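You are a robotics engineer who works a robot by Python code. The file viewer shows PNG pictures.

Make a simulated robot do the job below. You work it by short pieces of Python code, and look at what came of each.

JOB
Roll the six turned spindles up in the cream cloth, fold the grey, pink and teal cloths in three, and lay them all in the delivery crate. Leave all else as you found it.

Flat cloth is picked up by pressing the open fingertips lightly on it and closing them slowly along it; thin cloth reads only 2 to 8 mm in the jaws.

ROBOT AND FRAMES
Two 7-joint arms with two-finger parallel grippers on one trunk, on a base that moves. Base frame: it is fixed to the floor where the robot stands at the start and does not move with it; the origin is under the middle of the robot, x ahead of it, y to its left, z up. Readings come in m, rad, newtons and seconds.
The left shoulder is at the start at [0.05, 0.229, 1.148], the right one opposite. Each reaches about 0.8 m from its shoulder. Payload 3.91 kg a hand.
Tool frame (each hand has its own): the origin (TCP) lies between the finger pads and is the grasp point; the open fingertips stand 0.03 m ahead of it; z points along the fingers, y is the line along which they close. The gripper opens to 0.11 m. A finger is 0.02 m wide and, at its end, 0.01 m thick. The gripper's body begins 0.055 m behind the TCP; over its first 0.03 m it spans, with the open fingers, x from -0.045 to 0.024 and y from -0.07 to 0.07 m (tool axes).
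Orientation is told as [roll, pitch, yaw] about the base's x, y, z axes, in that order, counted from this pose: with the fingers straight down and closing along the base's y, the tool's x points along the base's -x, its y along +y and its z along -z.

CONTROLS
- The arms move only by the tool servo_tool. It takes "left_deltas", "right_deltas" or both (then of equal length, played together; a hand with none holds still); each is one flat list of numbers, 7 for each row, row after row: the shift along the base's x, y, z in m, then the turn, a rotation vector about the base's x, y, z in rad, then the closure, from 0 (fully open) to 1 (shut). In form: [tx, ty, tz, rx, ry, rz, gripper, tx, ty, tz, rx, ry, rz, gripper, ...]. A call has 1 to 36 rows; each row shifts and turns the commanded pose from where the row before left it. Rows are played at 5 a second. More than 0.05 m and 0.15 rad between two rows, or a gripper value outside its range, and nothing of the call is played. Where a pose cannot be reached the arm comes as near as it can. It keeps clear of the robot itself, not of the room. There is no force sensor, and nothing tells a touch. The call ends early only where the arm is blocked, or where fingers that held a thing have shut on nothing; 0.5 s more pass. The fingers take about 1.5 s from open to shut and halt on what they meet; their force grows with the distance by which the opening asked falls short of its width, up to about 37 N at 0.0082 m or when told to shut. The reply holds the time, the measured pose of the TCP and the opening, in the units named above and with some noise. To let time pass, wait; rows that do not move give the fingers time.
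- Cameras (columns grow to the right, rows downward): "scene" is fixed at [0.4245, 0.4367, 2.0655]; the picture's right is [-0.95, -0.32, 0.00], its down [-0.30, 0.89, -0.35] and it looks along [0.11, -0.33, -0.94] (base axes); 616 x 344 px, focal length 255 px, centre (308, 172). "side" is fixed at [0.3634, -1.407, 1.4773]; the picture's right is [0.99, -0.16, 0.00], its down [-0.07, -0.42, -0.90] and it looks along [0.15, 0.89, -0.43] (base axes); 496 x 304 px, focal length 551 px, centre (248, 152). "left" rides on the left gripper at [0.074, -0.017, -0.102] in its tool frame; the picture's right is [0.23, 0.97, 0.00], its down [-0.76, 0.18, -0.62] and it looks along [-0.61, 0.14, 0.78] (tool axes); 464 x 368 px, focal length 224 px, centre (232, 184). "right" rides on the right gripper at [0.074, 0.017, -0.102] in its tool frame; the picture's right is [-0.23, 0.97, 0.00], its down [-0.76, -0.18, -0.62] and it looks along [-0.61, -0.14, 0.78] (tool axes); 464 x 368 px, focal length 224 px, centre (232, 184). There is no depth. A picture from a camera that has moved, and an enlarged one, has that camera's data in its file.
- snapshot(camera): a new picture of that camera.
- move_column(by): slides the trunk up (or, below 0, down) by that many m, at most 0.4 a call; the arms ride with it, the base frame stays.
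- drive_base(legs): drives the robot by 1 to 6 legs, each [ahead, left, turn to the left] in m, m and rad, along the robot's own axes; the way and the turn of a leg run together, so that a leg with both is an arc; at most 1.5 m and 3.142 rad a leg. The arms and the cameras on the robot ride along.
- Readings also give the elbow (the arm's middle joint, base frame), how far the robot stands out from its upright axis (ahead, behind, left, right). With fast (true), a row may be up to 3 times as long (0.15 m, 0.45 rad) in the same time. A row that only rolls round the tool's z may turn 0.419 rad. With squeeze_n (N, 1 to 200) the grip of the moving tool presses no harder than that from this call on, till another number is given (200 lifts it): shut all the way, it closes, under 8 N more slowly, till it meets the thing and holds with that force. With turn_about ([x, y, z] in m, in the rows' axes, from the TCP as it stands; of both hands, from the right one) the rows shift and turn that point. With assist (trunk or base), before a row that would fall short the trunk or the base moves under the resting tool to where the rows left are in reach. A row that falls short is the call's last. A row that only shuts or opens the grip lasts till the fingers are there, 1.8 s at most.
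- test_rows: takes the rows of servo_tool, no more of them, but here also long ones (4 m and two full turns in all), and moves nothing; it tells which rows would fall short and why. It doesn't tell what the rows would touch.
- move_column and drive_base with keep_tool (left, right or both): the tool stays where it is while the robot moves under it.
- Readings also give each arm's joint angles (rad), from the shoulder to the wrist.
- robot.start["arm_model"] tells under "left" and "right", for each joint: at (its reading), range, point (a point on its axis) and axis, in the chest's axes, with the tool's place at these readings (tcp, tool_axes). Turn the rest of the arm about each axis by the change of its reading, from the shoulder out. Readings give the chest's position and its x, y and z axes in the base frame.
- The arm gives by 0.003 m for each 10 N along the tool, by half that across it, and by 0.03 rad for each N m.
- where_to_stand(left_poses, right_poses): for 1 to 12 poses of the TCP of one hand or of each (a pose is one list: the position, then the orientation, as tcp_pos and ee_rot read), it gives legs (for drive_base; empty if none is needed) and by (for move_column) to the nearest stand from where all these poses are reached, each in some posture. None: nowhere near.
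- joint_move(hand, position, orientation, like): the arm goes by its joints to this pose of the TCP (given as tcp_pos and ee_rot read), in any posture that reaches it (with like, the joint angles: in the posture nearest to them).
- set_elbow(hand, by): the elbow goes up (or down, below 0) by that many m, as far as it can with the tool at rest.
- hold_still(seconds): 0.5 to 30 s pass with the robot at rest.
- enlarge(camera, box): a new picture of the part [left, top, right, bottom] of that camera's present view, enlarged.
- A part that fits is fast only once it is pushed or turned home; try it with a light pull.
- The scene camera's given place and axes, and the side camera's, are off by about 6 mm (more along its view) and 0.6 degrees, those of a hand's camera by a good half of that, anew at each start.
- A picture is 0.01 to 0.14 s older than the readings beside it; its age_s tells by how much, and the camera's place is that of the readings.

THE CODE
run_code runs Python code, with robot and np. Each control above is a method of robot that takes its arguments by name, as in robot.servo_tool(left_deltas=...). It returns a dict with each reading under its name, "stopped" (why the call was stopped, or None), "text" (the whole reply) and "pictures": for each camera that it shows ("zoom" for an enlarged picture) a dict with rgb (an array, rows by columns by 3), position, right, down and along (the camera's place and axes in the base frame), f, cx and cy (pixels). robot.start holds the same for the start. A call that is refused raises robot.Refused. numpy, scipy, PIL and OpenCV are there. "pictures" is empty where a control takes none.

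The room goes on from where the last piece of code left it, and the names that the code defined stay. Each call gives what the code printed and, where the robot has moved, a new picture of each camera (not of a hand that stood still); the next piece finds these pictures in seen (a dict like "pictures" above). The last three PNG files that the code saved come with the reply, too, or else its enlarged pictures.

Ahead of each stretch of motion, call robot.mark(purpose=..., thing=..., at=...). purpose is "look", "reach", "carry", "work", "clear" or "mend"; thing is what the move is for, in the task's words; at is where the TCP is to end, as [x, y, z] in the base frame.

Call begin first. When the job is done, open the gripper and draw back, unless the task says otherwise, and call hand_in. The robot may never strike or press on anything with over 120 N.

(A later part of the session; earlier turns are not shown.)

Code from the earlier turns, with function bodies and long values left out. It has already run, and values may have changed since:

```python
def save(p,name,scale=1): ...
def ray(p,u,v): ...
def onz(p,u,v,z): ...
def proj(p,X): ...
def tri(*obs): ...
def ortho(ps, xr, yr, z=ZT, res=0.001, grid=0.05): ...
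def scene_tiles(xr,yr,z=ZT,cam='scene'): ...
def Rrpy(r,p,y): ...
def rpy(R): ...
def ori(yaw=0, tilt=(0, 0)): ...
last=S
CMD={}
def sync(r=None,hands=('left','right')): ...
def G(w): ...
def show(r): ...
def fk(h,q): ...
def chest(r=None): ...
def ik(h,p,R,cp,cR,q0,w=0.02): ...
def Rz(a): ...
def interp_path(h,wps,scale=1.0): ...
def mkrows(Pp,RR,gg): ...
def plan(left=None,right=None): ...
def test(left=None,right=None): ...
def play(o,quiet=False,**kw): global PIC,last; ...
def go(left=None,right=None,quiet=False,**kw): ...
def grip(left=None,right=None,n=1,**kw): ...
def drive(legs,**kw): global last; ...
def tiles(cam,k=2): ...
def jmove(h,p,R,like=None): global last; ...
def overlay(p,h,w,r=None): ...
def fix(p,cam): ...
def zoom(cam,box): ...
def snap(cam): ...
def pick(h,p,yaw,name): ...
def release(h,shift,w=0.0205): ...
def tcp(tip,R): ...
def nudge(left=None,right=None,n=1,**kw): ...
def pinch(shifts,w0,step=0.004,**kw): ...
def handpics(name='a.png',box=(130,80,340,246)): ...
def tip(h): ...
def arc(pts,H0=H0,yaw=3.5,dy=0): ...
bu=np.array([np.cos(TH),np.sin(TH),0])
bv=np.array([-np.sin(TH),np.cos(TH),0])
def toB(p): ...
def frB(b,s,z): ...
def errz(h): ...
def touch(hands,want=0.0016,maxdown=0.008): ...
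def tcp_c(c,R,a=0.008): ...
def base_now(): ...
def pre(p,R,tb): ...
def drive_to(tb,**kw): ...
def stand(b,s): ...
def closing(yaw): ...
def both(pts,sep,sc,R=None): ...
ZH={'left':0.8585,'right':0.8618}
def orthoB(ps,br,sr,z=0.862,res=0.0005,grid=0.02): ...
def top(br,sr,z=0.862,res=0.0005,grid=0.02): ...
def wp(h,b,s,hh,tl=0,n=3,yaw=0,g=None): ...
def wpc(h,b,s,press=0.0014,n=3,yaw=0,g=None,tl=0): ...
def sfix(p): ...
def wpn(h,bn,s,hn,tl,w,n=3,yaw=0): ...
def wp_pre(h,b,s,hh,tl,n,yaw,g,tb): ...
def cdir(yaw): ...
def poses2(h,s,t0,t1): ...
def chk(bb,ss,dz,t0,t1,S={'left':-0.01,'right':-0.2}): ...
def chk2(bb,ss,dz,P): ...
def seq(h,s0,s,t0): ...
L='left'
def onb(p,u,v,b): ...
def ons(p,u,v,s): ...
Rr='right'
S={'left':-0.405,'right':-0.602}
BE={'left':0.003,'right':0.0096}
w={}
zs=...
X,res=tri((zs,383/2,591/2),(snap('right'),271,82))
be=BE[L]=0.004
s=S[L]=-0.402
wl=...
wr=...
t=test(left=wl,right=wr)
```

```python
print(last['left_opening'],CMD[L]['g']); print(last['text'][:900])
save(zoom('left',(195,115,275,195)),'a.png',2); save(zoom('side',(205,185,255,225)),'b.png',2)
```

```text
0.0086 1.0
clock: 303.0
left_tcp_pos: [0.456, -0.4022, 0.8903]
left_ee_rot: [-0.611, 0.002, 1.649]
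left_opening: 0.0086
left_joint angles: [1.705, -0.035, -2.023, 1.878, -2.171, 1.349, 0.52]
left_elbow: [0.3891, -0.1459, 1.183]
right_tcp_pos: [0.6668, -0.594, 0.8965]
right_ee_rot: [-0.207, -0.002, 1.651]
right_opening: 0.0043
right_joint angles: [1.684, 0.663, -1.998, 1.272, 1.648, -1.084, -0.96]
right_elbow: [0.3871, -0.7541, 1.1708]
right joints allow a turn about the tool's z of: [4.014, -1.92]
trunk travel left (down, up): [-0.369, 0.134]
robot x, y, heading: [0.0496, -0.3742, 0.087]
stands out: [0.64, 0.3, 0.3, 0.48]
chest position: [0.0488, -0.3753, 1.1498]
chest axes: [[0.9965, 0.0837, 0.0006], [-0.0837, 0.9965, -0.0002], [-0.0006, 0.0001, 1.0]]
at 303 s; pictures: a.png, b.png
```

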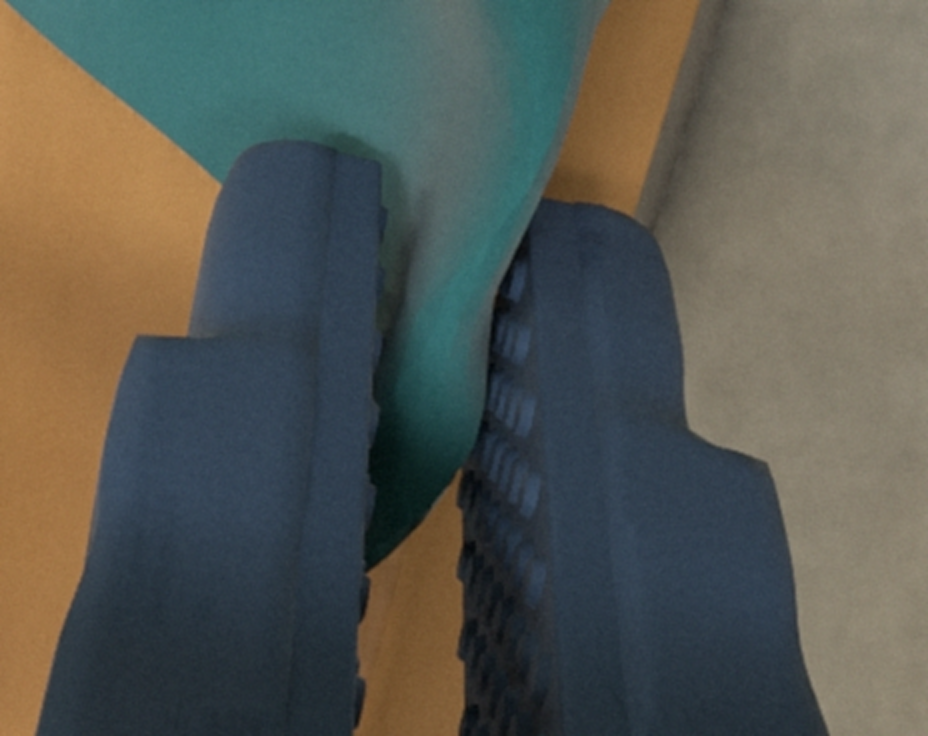

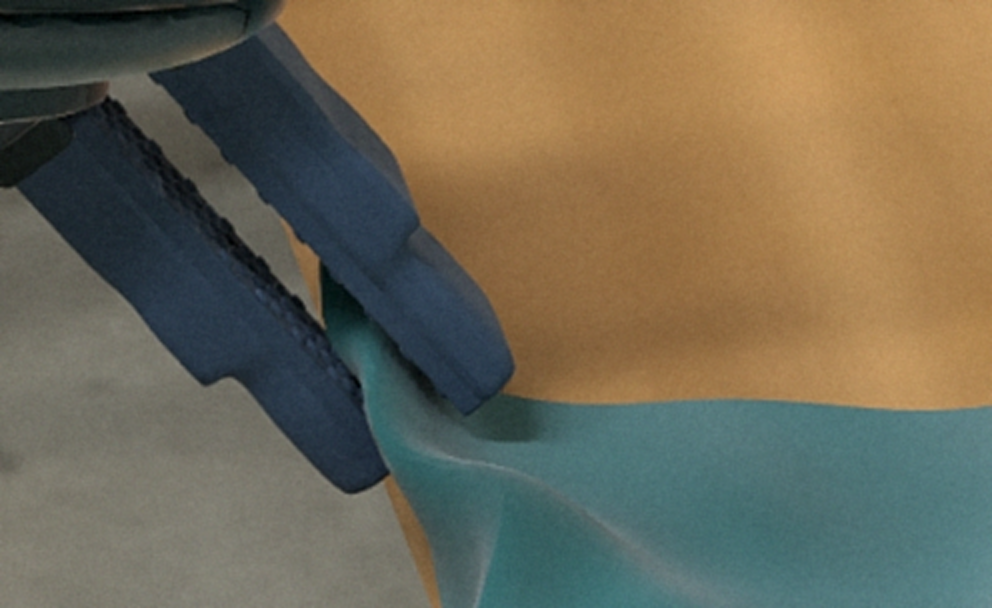

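```python
robot.mark(purpose='work',thing='teal cloth',at=list(map(float,CMD[Rr]['p']+0.05*bu)))
wr=[dict(p=CMD[Rr]['p']+0.052*bu-0.006*bv-[0,0,0.0004],n=6)]
t=test(right=wr)
if 'every row' in t['text']:
    go(right=wr)
    zs=sfix(zoom('side',(200,190,380,304))); save(zs,'b.png',2)
```

```text
6 rows: every row is in reach
t=304.6 stopped=None base=[0.0496, -0.3742, 0.087] chest z=1.150
  left [ 0.4561 -0.4022  0.8903] rpy [-35.    0.1  94.5] open 0.0086 err [ 0.0001 -0.0006  0.0002] q [ 1.7  -0.04 -2.02  1.88 -2.17  1.35  0.52]
  right [ 0.7187 -0.5958  0.8966] rpy [-11.9  -0.2  94.6] open 0.0043 err [-0.0005 -0.0005  0.0019] q [ 1.6   0.51 -1.92  0.91  1.72 -1.13 -1.17]
at 305 s; pictures: scene, right, side, b.png
```

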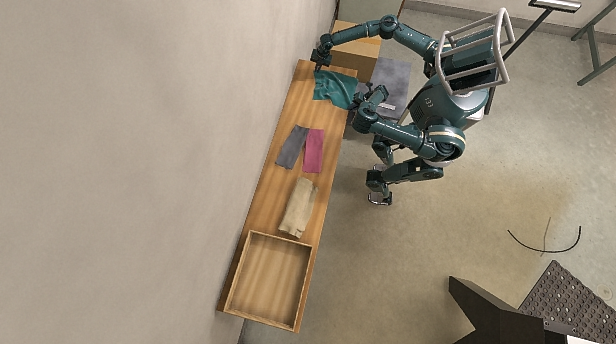

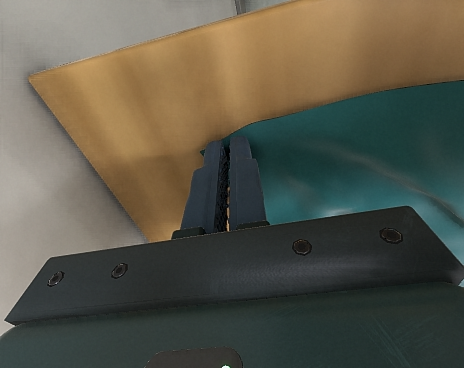

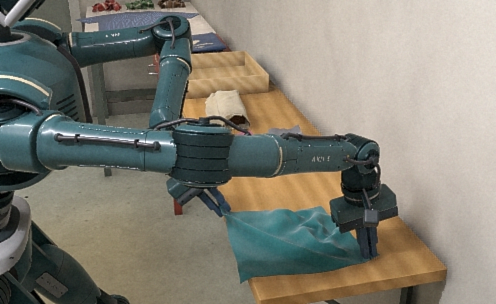

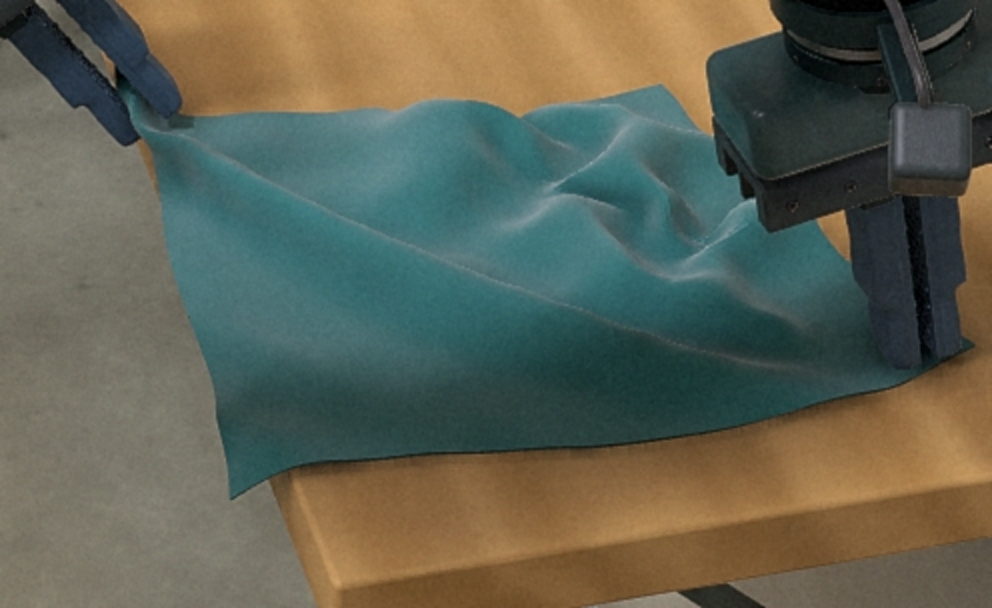

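```python
go(right=[dict(p=CMD[Rr]['p']+0.007*bu+0.004*bv,n=2)],quiet=True)
S[Rr]=-0.606
robot.mark(purpose='reach',thing='teal cloth',at=list(map(float,wpn(Rr,BE[Rr],S[Rr],0.005,35,0.0)['p'])))
t=toB(tip(Rr))
wr=[wp(Rr,t[0]-0.004,t[1],0.025,14,2,0,G(0.004)),wp(Rr,0.10,-0.61,0.045,25,4,0,G(0.035)),wpn(Rr,BE[Rr]-0.036,S[Rr],0.010,33,0.056,5)]
t=test(right=wr)
if 'every row' in t['text']:
    go(right=wr)
    zs=sfix(zoom('side',(200,190,380,304))); save(zs,'b.png',2)
    save(orthoB(tiles('right'),(-0.05,0.08),(-0.68,-0.52),z=ZH['right'],res=0.0003,grid=0.01),'a.png')
```

```text
11 rows: every row is in reach
t=308.0 stopped=None base=[0.0496, -0.3742, 0.087] chest z=1.149
  left [ 0.4561 -0.4022  0.8904] rpy [-35.    0.1  94.5] open 0.0086 err [ 0.0001 -0.0006  0.0003] q [ 1.71 -0.04 -2.02  1.88 -2.17  1.35  0.52]
  right [ 0.4641 -0.606   0.912 ] rpy [-33.1   0.   94.5] open 0.0565 err [-0.0001 -0.0004 -0.0002] q [ 1.81  1.26 -2.16  2.41  0.74 -1.1  -0.17]
at 308 s; pictures: scene, right, side, b.png, a.png
```

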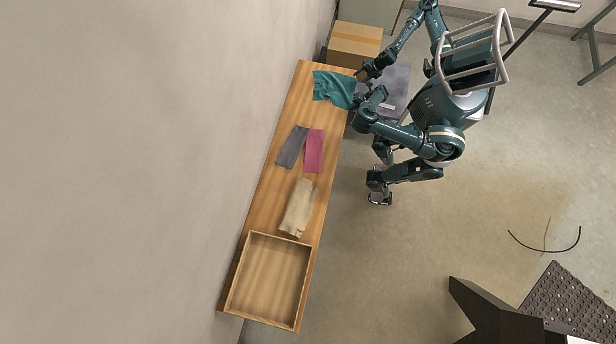

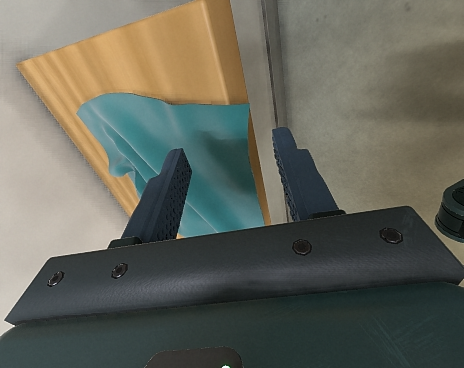

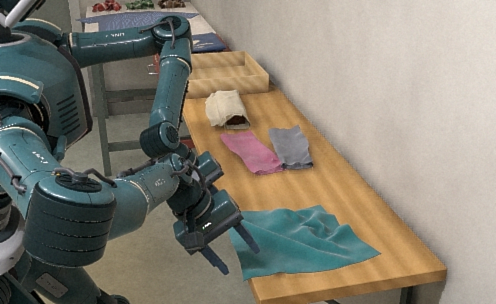

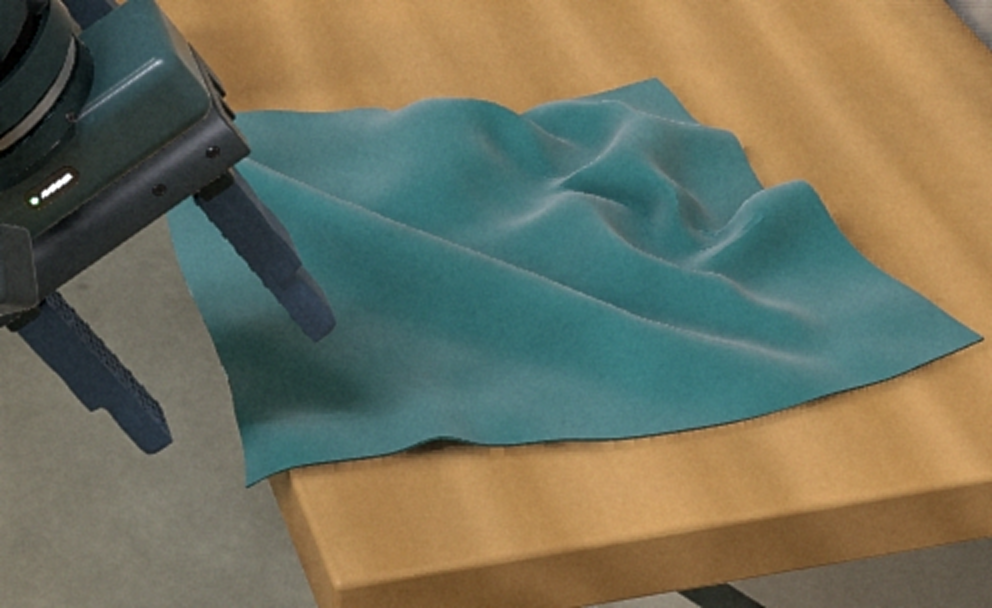

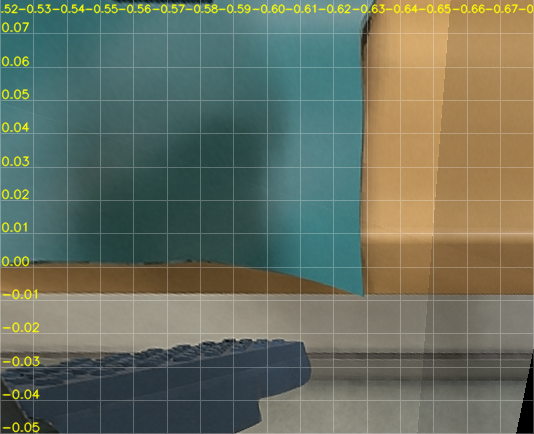

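```python
be=BE[Rr]; s=S[Rr]=-0.614
wr=[wpn(Rr,be-0.028,s,-0.016,35,0.047,2),wpn(Rr,be-0.005,s,-0.017,35,0.045,2),wpn(Rr,be-0.004,s,-0.006,35,0.040,2),wpn(Rr,be-0.002,s,0.003,35,0.031,2),wpn(Rr,be+0.003,s,0.0055,35,0.018,2),wpn(Rr,be+0.003,s,0.0055,35,0.0,3)]
t=test(right=wr)
if 'every row' in t['text']:
    go(right=wr,quiet=True); grip(right=1.0)
    handpics('a.png',(170,100,300,200)); save(zoom('side',(200,190,380,304)),'b.png',2)
```

```text
13 rows: every row is in reach
t=311.4 stopped=None base=[0.0496, -0.3742, 0.087] chest z=1.149
  left [ 0.456  -0.4022  0.8903] rpy [-35.    0.1  94.5] open 0.0086 err [ 0.     -0.0006  0.0002] q [ 1.71 -0.04 -2.02  1.88 -2.17  1.35  0.52]
  right [ 0.4797 -0.6126  0.8928] rpy [-35.2   0.   94.6] open 0.0018 err [ 0.0003 -0.0002  0.0009] q [ 1.73  1.25 -2.16  2.35  0.63 -1.04 -0.15]
at 311 s; pictures: scene, right, side, a.png, b.png
```

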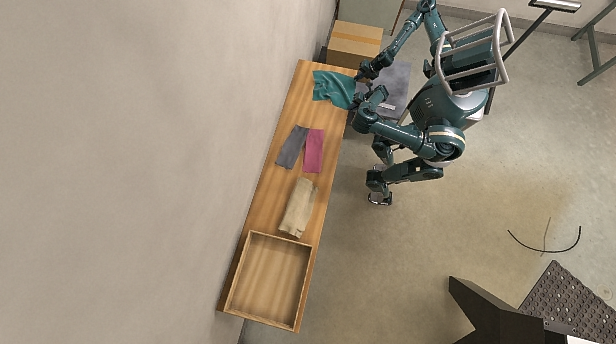

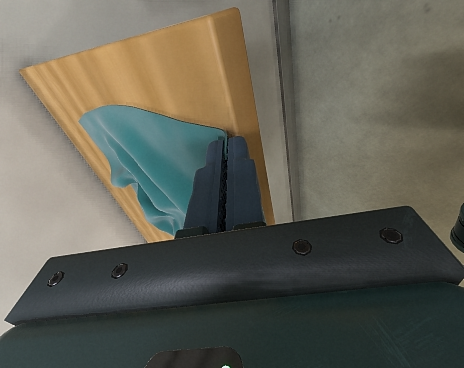

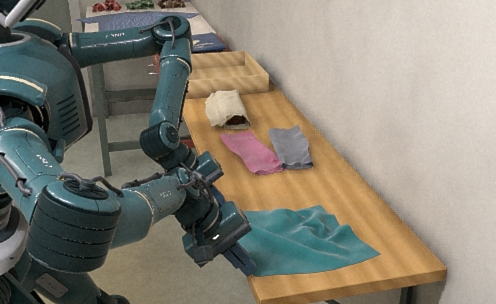

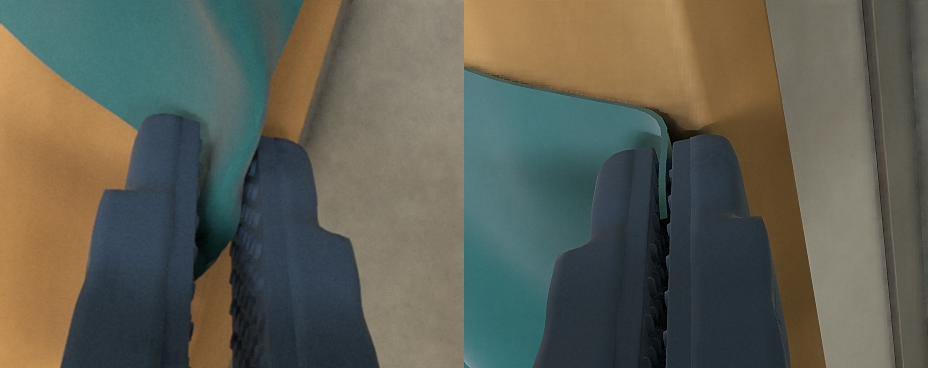

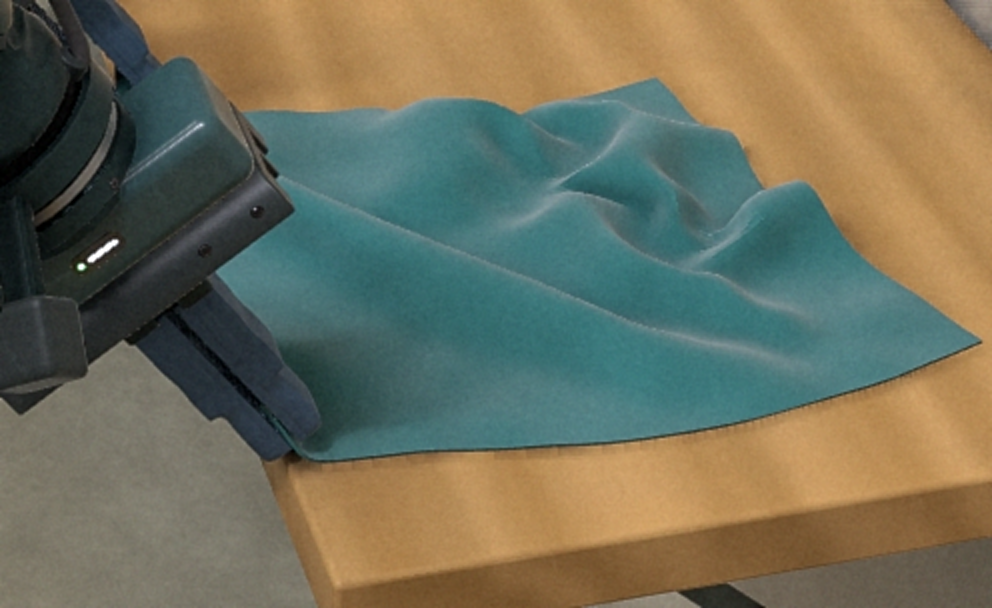

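```python
DB={'left':0.0,'right':0.006}
def both2(pts,sep):
    w={'left':[],'right':[]}
    for b,hh,n,tl,c in pts:
        for h,sg in (('left',1),('right',-1)): w[h].append(wp(h,b+DB[h],c+sg*sep/2,hh,tl,n))
    return w
w=both2([(0.0,0.055,3,26,-0.503),(-0.022,0.17,4,8,-0.472),(-0.04,0.275,5,-8,-0.435)],0.2125)
robot.mark(purpose='work',thing='teal cloth',at=list(map(float,w['left'][-1]['p'])))
t=test(**w)
if 'every row' in t['text']:
    go(**w)
    save(snap('side'),'a.png',2); save(zoom('scene',(300,50,420,140)),'b.png',2)
```

```text
12 rows: every row is in reach
t=314.4 stopped=None base=[0.0496, -0.3742, 0.087] chest z=1.150
  left [ 0.4252 -0.3311  1.1639] rpy [ 7.9  0.  94.3] open 0.0083 err [-0.0004 -0.0005  0.0007] q [ 2.02  0.27 -1.49  1.56 -0.99  1.8  -0.2 ]
  right [ 0.4484 -0.542   1.1663] rpy [ 7.7 -0.1 94.6] open 0.0018 err [-0.0001 -0.0001 -0.0002] q [ 2.24  0.79 -1.77  1.78  2.2  -1.82 -0.55]
at 315 s; pictures: scene, right, left, side, a.png, b.png
```

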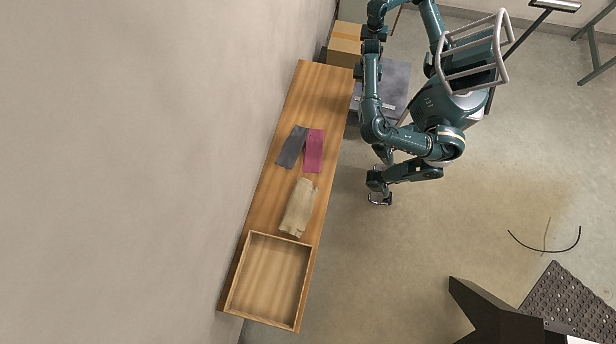

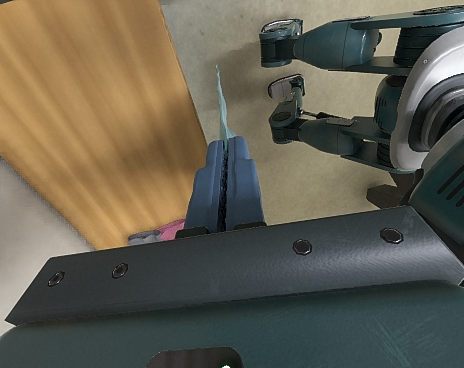

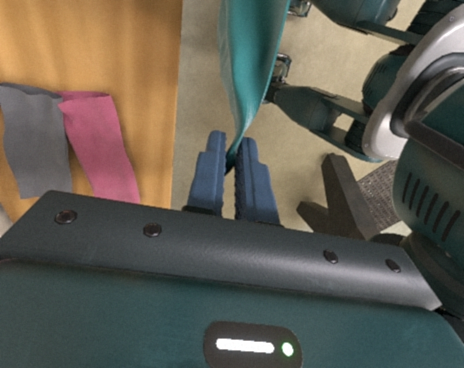

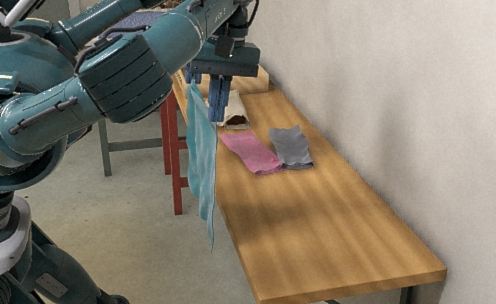

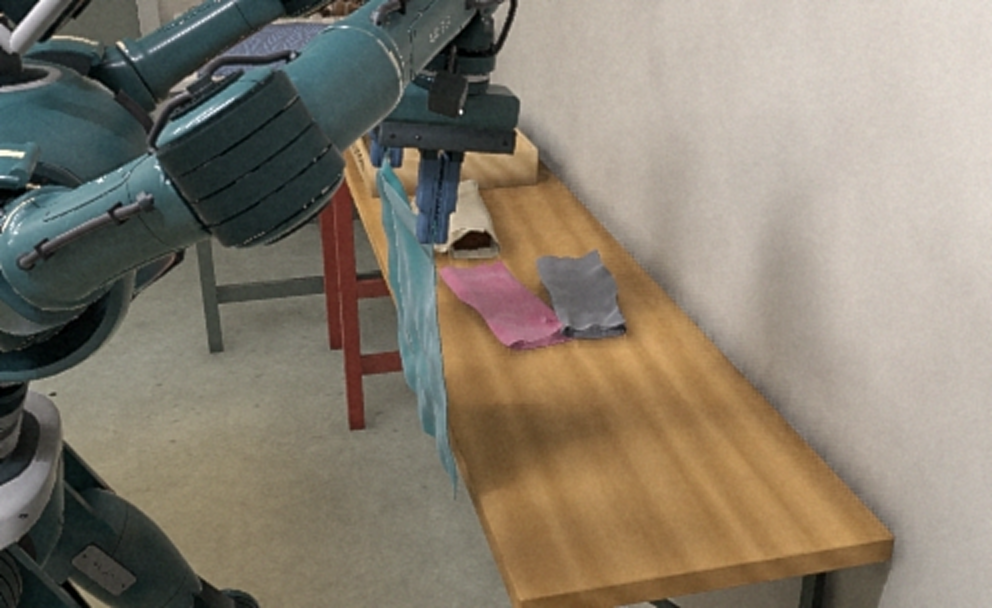

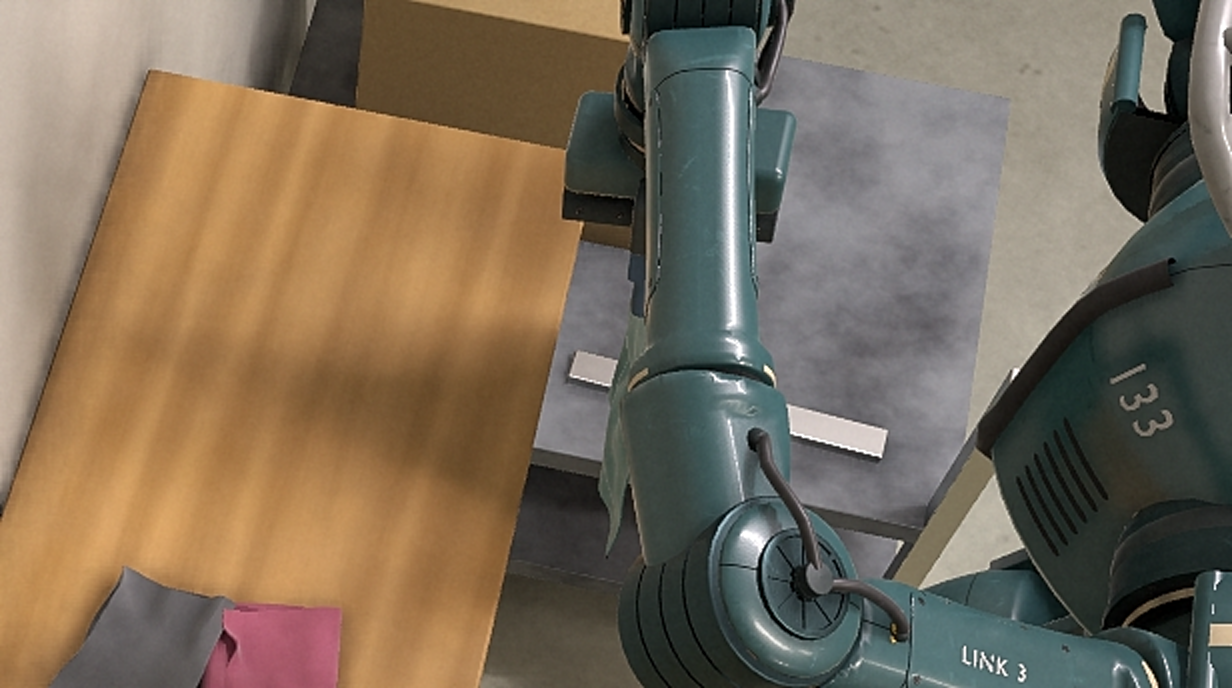

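```python
w=both2([(-0.036,0.17,4,-8,-0.435),(0.005,0.085,3,-5,-0.435),(0.11,0.042,4,6,-0.435),(0.236,0.028,6,20,-0.435)],0.2125)
robot.mark(purpose='work',thing='teal cloth',at=list(map(float,w['left'][-1]['p'])))
t=test(**w)
if 'every row' in t['text']:
    go(**w)
    zs=sfix(zoom('side',(190,160,370,290))); save(zs,'a.png',2); save(top((-0.06,0.32),(-0.66,-0.2),res=0.0005),'b.png')
```

```text
17 rows: every row is in reach
t=318.9 stopped=None base=[0.0496, -0.3742, 0.087] chest z=1.149
  left [ 0.686  -0.3099  0.9151] rpy [-19.7   0.   94.3] open 0.0086 err [-0.0004 -0.0001  0.0004] q [ 1.57  0.02 -1.82  0.86 -1.68  1.16 -0.68]
  right [ 0.7091 -0.5214  0.9177] rpy [-20.    0.   94.5] open 0.0018 err [-0.0001 -0.0003 -0.0003] q [ 1.67  0.48 -1.94  1.15  1.55 -1.04 -0.84]
at 319 s; pictures: scene, right, left, side, a.png, b.png
```

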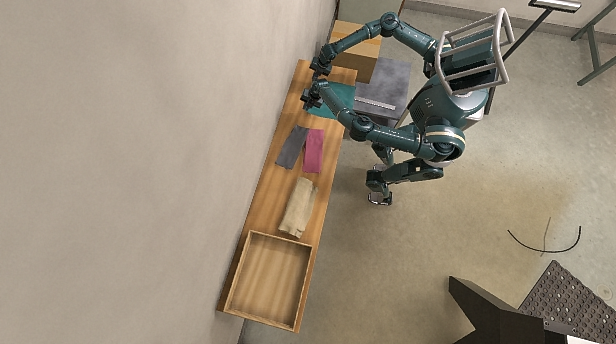

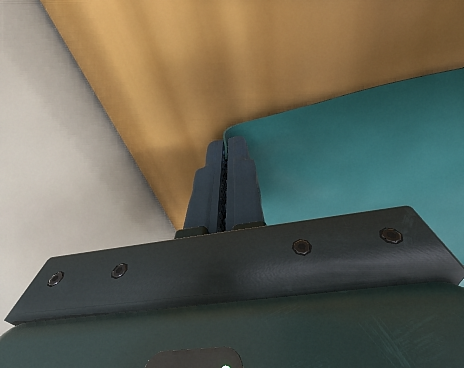

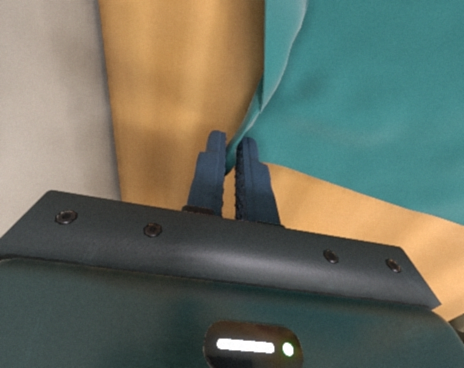

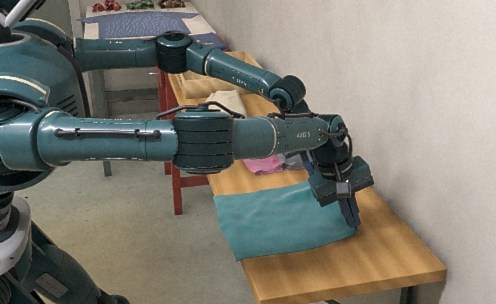

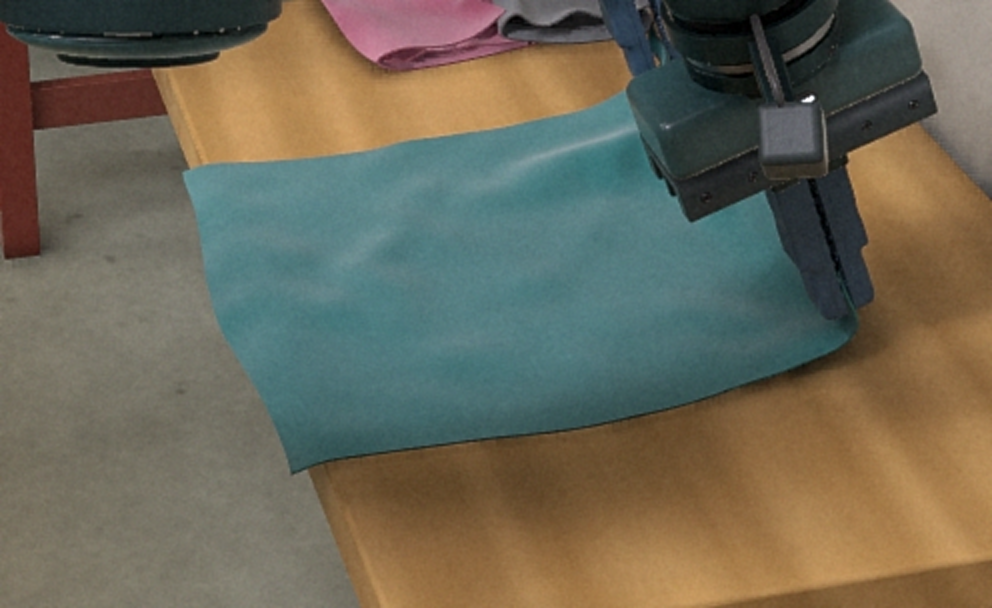

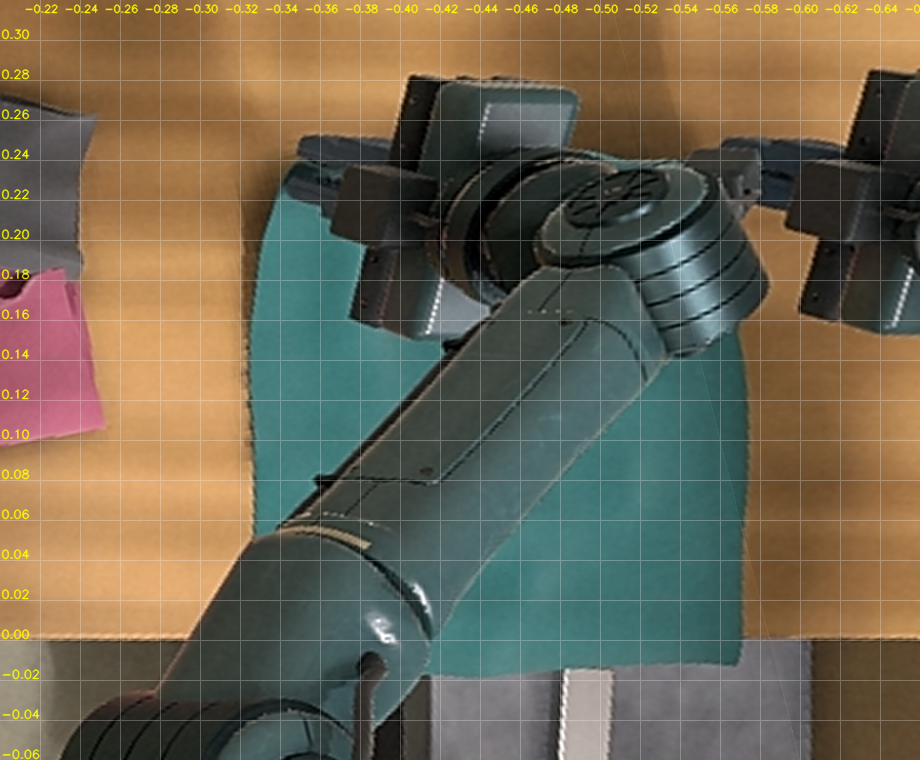

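```python
S={'left':-0.435+0.10625,'right':-0.435-0.10625}
P={'left':[(0.238,0.032,20,1),(0.226,0.060,22,2),(0.178,0.078,27,3),(0.126,0.058,32,3),(0.101,0.014,35,3)],
   'right':[(0.248,0.032,20,1),(0.234,0.060,22,2),(0.185,0.078,27,3),(0.132,0.058,32,3),(0.107,0.014,35,3)]}
w={h:[wp(h,b,S[h],hh,tl,n) for b,hh,tl,n in P[h]] for h in P}
robot.mark(purpose='work',thing='teal cloth',at=list(map(float,w['left'][-1]['p'])))
t=test(**w)
if 'every row' in t['text']:
    go(**w)
    zs=sfix(zoom('side',(190,160,350,290))); save(zs,'a.png',2); save(top((-0.06,0.26),(-0.62,-0.26),res=0.0004),'b.png'); handpics('c.png',(100,40,360,246))
```

```text
12 rows: every row is in reach
t=321.9 stopped=None base=[0.0496, -0.3742, 0.087] chest z=1.149
  left [ 0.5449 -0.3214  0.8974] rpy [-34.9  -0.1  94.5] open 0.0086 err [ 0.     -0.0004  0.0003] q [ 1.68  0.24 -2.    1.78 -2.21  1.2   0.2 ]
  right [ 0.5676 -0.5324  0.9003] rpy [-34.9   0.   94.6] open 0.0018 err [-0.0001 -0.     -0.0001] q [ 1.74  0.83 -2.1   2.02  0.83 -1.02 -0.07]
at 322 s; pictures: scene, right, left, side, a.png, b.png, c.png
```

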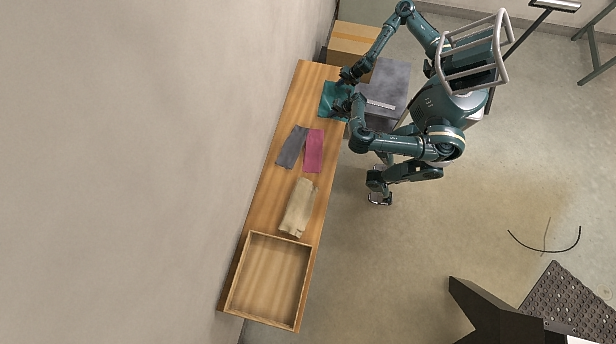

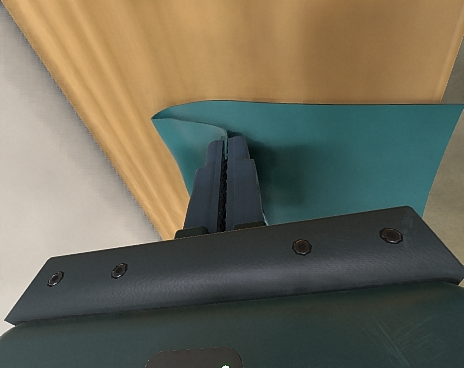

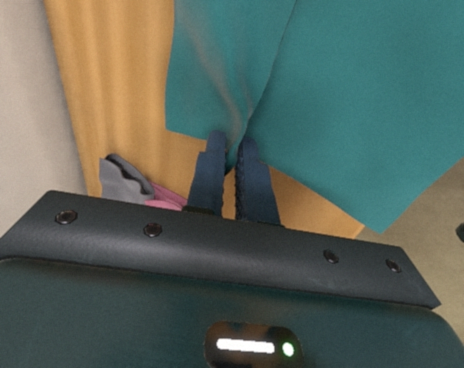

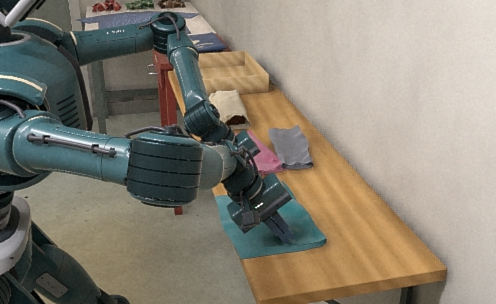

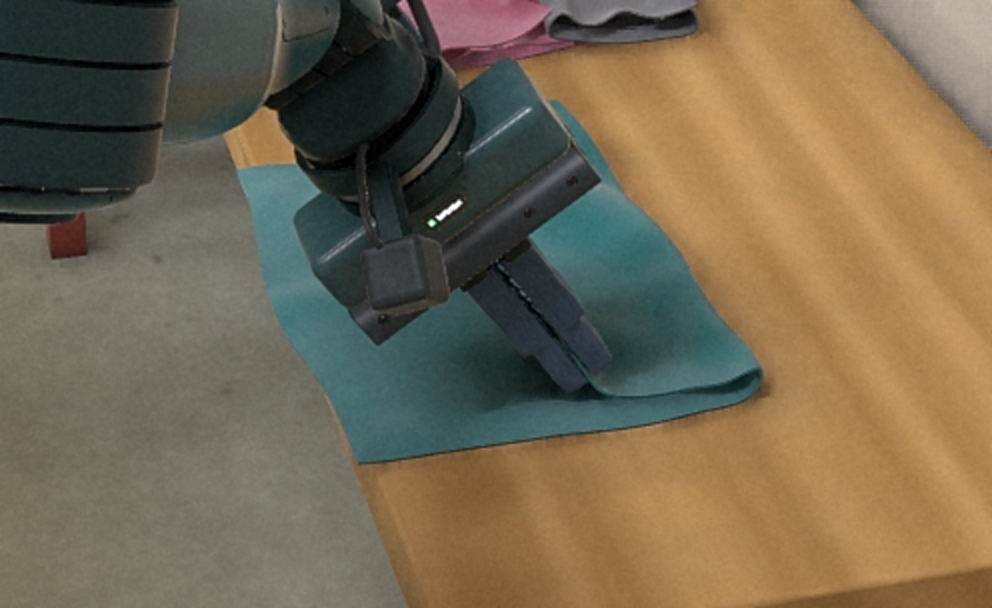

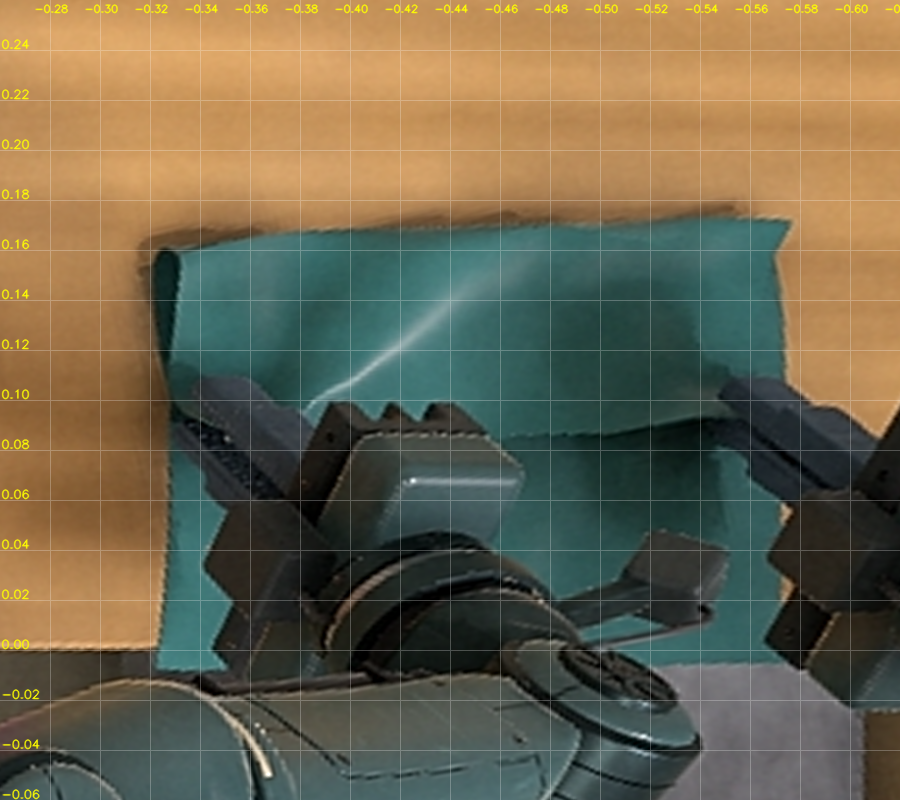

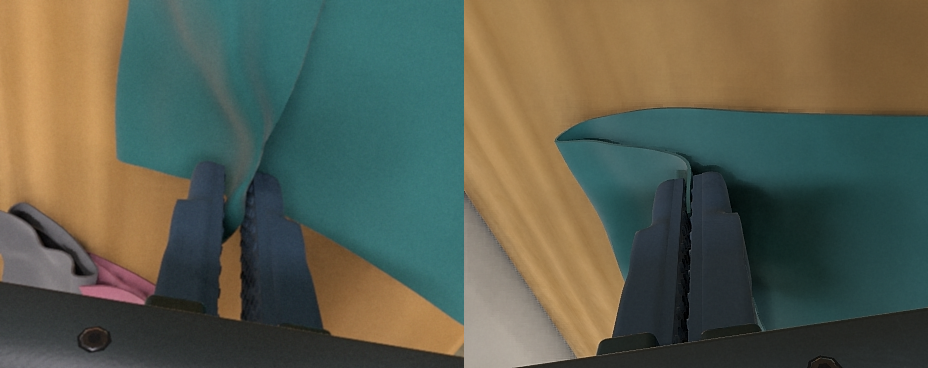

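```python
w={'left':[wp(L,0.108,S[L],0.016,35,2),wp(L,0.108,S[L],0.0082,35,2)],'right':[wp(Rr,0.107,S[Rr],0.012,35,2),wp(Rr,0.107,S[Rr],0.0062,35,2)]}
go(**w,quiet=True)
touch(['left','right'],want=0.0012,maxdown=0.004)
nudge(left=-bu*0.006,right=-bu*0.009,n=3)
save(np.hstack([orthoB(tiles('left'),(-0.04,0.19),(-0.44,-0.29),z=ZH['left'],res=0.0003,grid=0.02),orthoB(tiles('right'),(-0.04,0.19),(-0.62,-0.47),z=ZH['right'],res=0.0003,grid=0.02)]),'b.png')
zs=sfix(zoom('side',(190,160,350,290))); save(zs,'a.png',2)
```

```text
left give 0.0008 lowest tip z 0.8675 at [ 0.5687 -0.3198]
right give 0.0013 lowest tip z 0.8703 at [ 0.5851 -0.5312]
t=324.5 stopped=None base=[0.0496, -0.3742, 0.087] chest z=1.150
  left [ 0.5454 -0.3218  0.892 ] rpy [-35.   -0.1  94.4] open 0.0086 err [-0.0005 -0.0008  0.0007] q [ 1.67  0.24 -2.01  1.78 -2.22  1.19  0.21]
  right [ 0.5587 -0.5328  0.8945] rpy [-35.2   0.   94.6] open 0.0018 err [-0.0001  0.0003  0.001 ] q [ 1.74  0.83 -2.12  2.05  0.78 -1.02 -0.02]
at 324 s; pictures: scene, right, left, side, b.png, a.png
```

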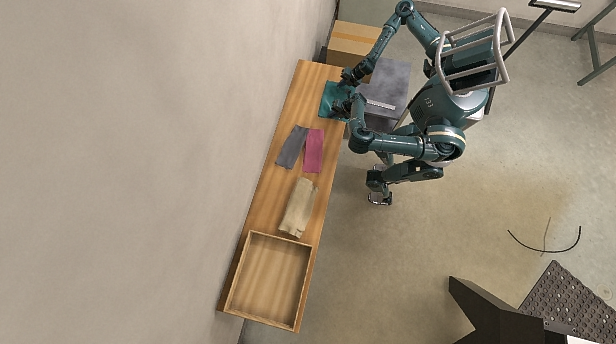

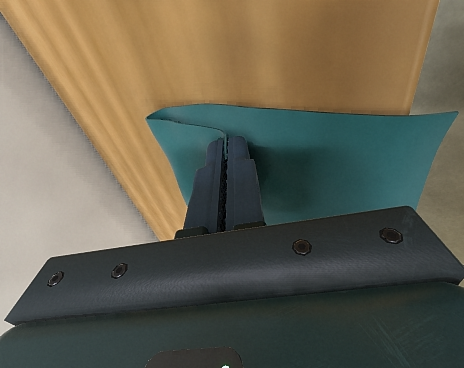

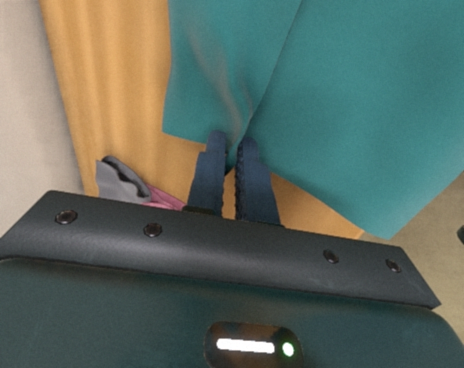

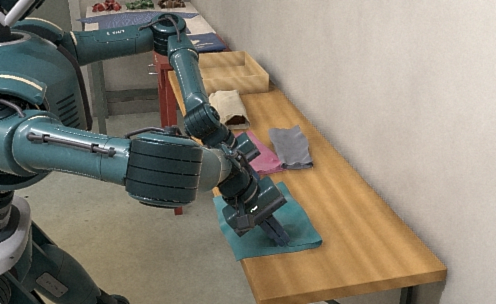

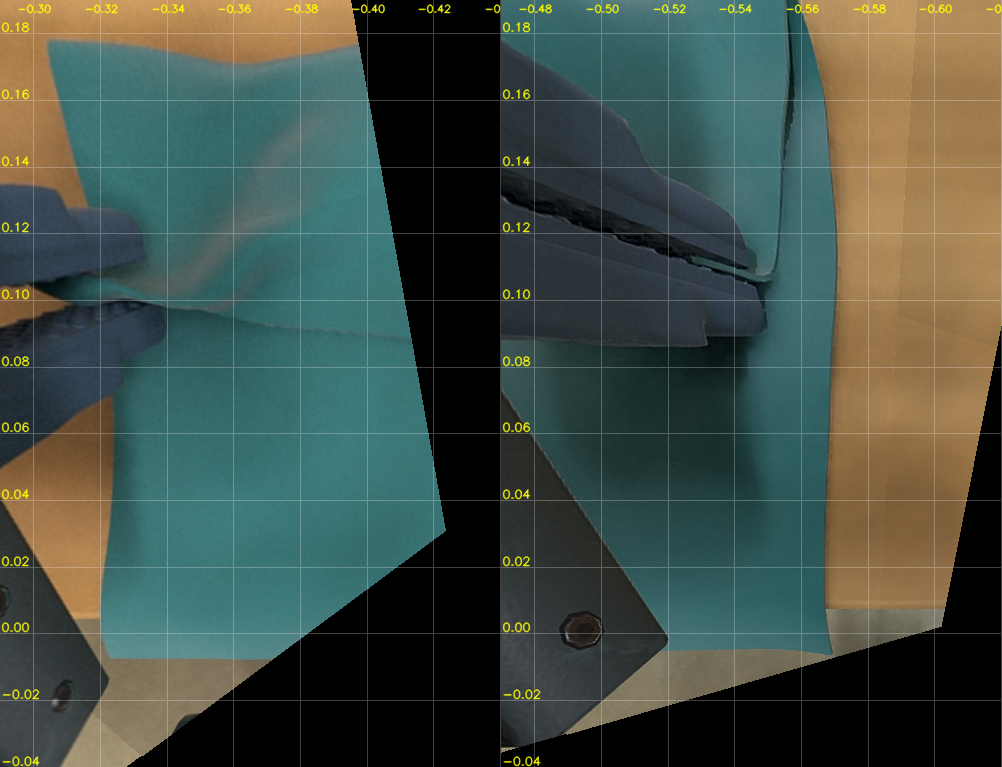

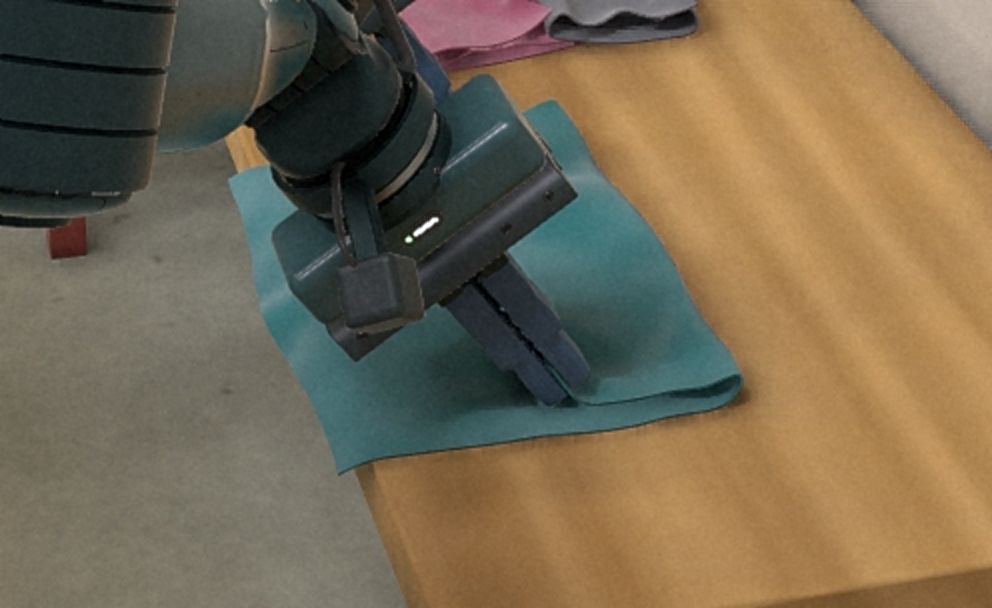

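```python
BE={'left':0.0045,'right':0.008}; S2={'left':-0.339,'right':-0.552}
w={}
for h,w0,bn in (('left',0.0,0.102),('right',0.0,0.098)):
    s=S[h]
    w[h]=[wp(h,toB(tip(h))[0],s,toB(tip(h))[2]-ZH[h]+0.004,35,1,0,1.0),wpn(h,bn-0.015,s,0.0105,35,0.022,3),wpn(h,bn-0.033,s,0.013,35,0.036,2),wpn(h,0.02,(s+S2[h])/2,0.024,35,0.045,2),wpn(h,BE[h]-0.028,S2[h],0.010,35,0.045,3)]
robot.mark(purpose='reach',thing='teal cloth',at=list(map(float,wpn(L,BE[L],S2[L],0.005,35,0.0)['p'])))
t=test(**w)
if 'every row' in t['text']:
    go(**w)
    save(np.hstack([orthoB(tiles('left'),(-0.04,0.19),(-0.44,-0.29),z=ZH['left'],res=0.0003,grid=0.02),orthoB(tiles('right'),(-0.04,0.19),(-0.62,-0.47),z=ZH['right'],res=0.0003,grid=0.02)]),'b.png')
    zs=sfix(zoom('side',(190,160,350,290))); save(zs,'a.png',2); save(top((-0.06,0.26),(-0.62,-0.26),res=0.0004),'c.png')
```

```text
11 rows: every row is in reach
t=327.2 stopped=None base=[0.0496, -0.3742, 0.087] chest z=1.149
  left [ 0.4396 -0.34    0.9063] rpy [-34.9  -0.1  94.4] open 0.045 err [-0.0003 -0.0003  0.0003] q [ 1.7   0.19 -1.99  2.11 -2.24  1.42  0.5 ]
  right [ 0.4598 -0.5518  0.9091] rpy [-35.1   0.   94.6] open 0.0454 err [-0.0006 -0.0001 -0.0002] q [ 1.78  1.01 -2.17  2.43  0.66 -1.2   0.1 ]
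at 327 s; pictures: scene, right, left, side, b.png, a.png, c.png
```

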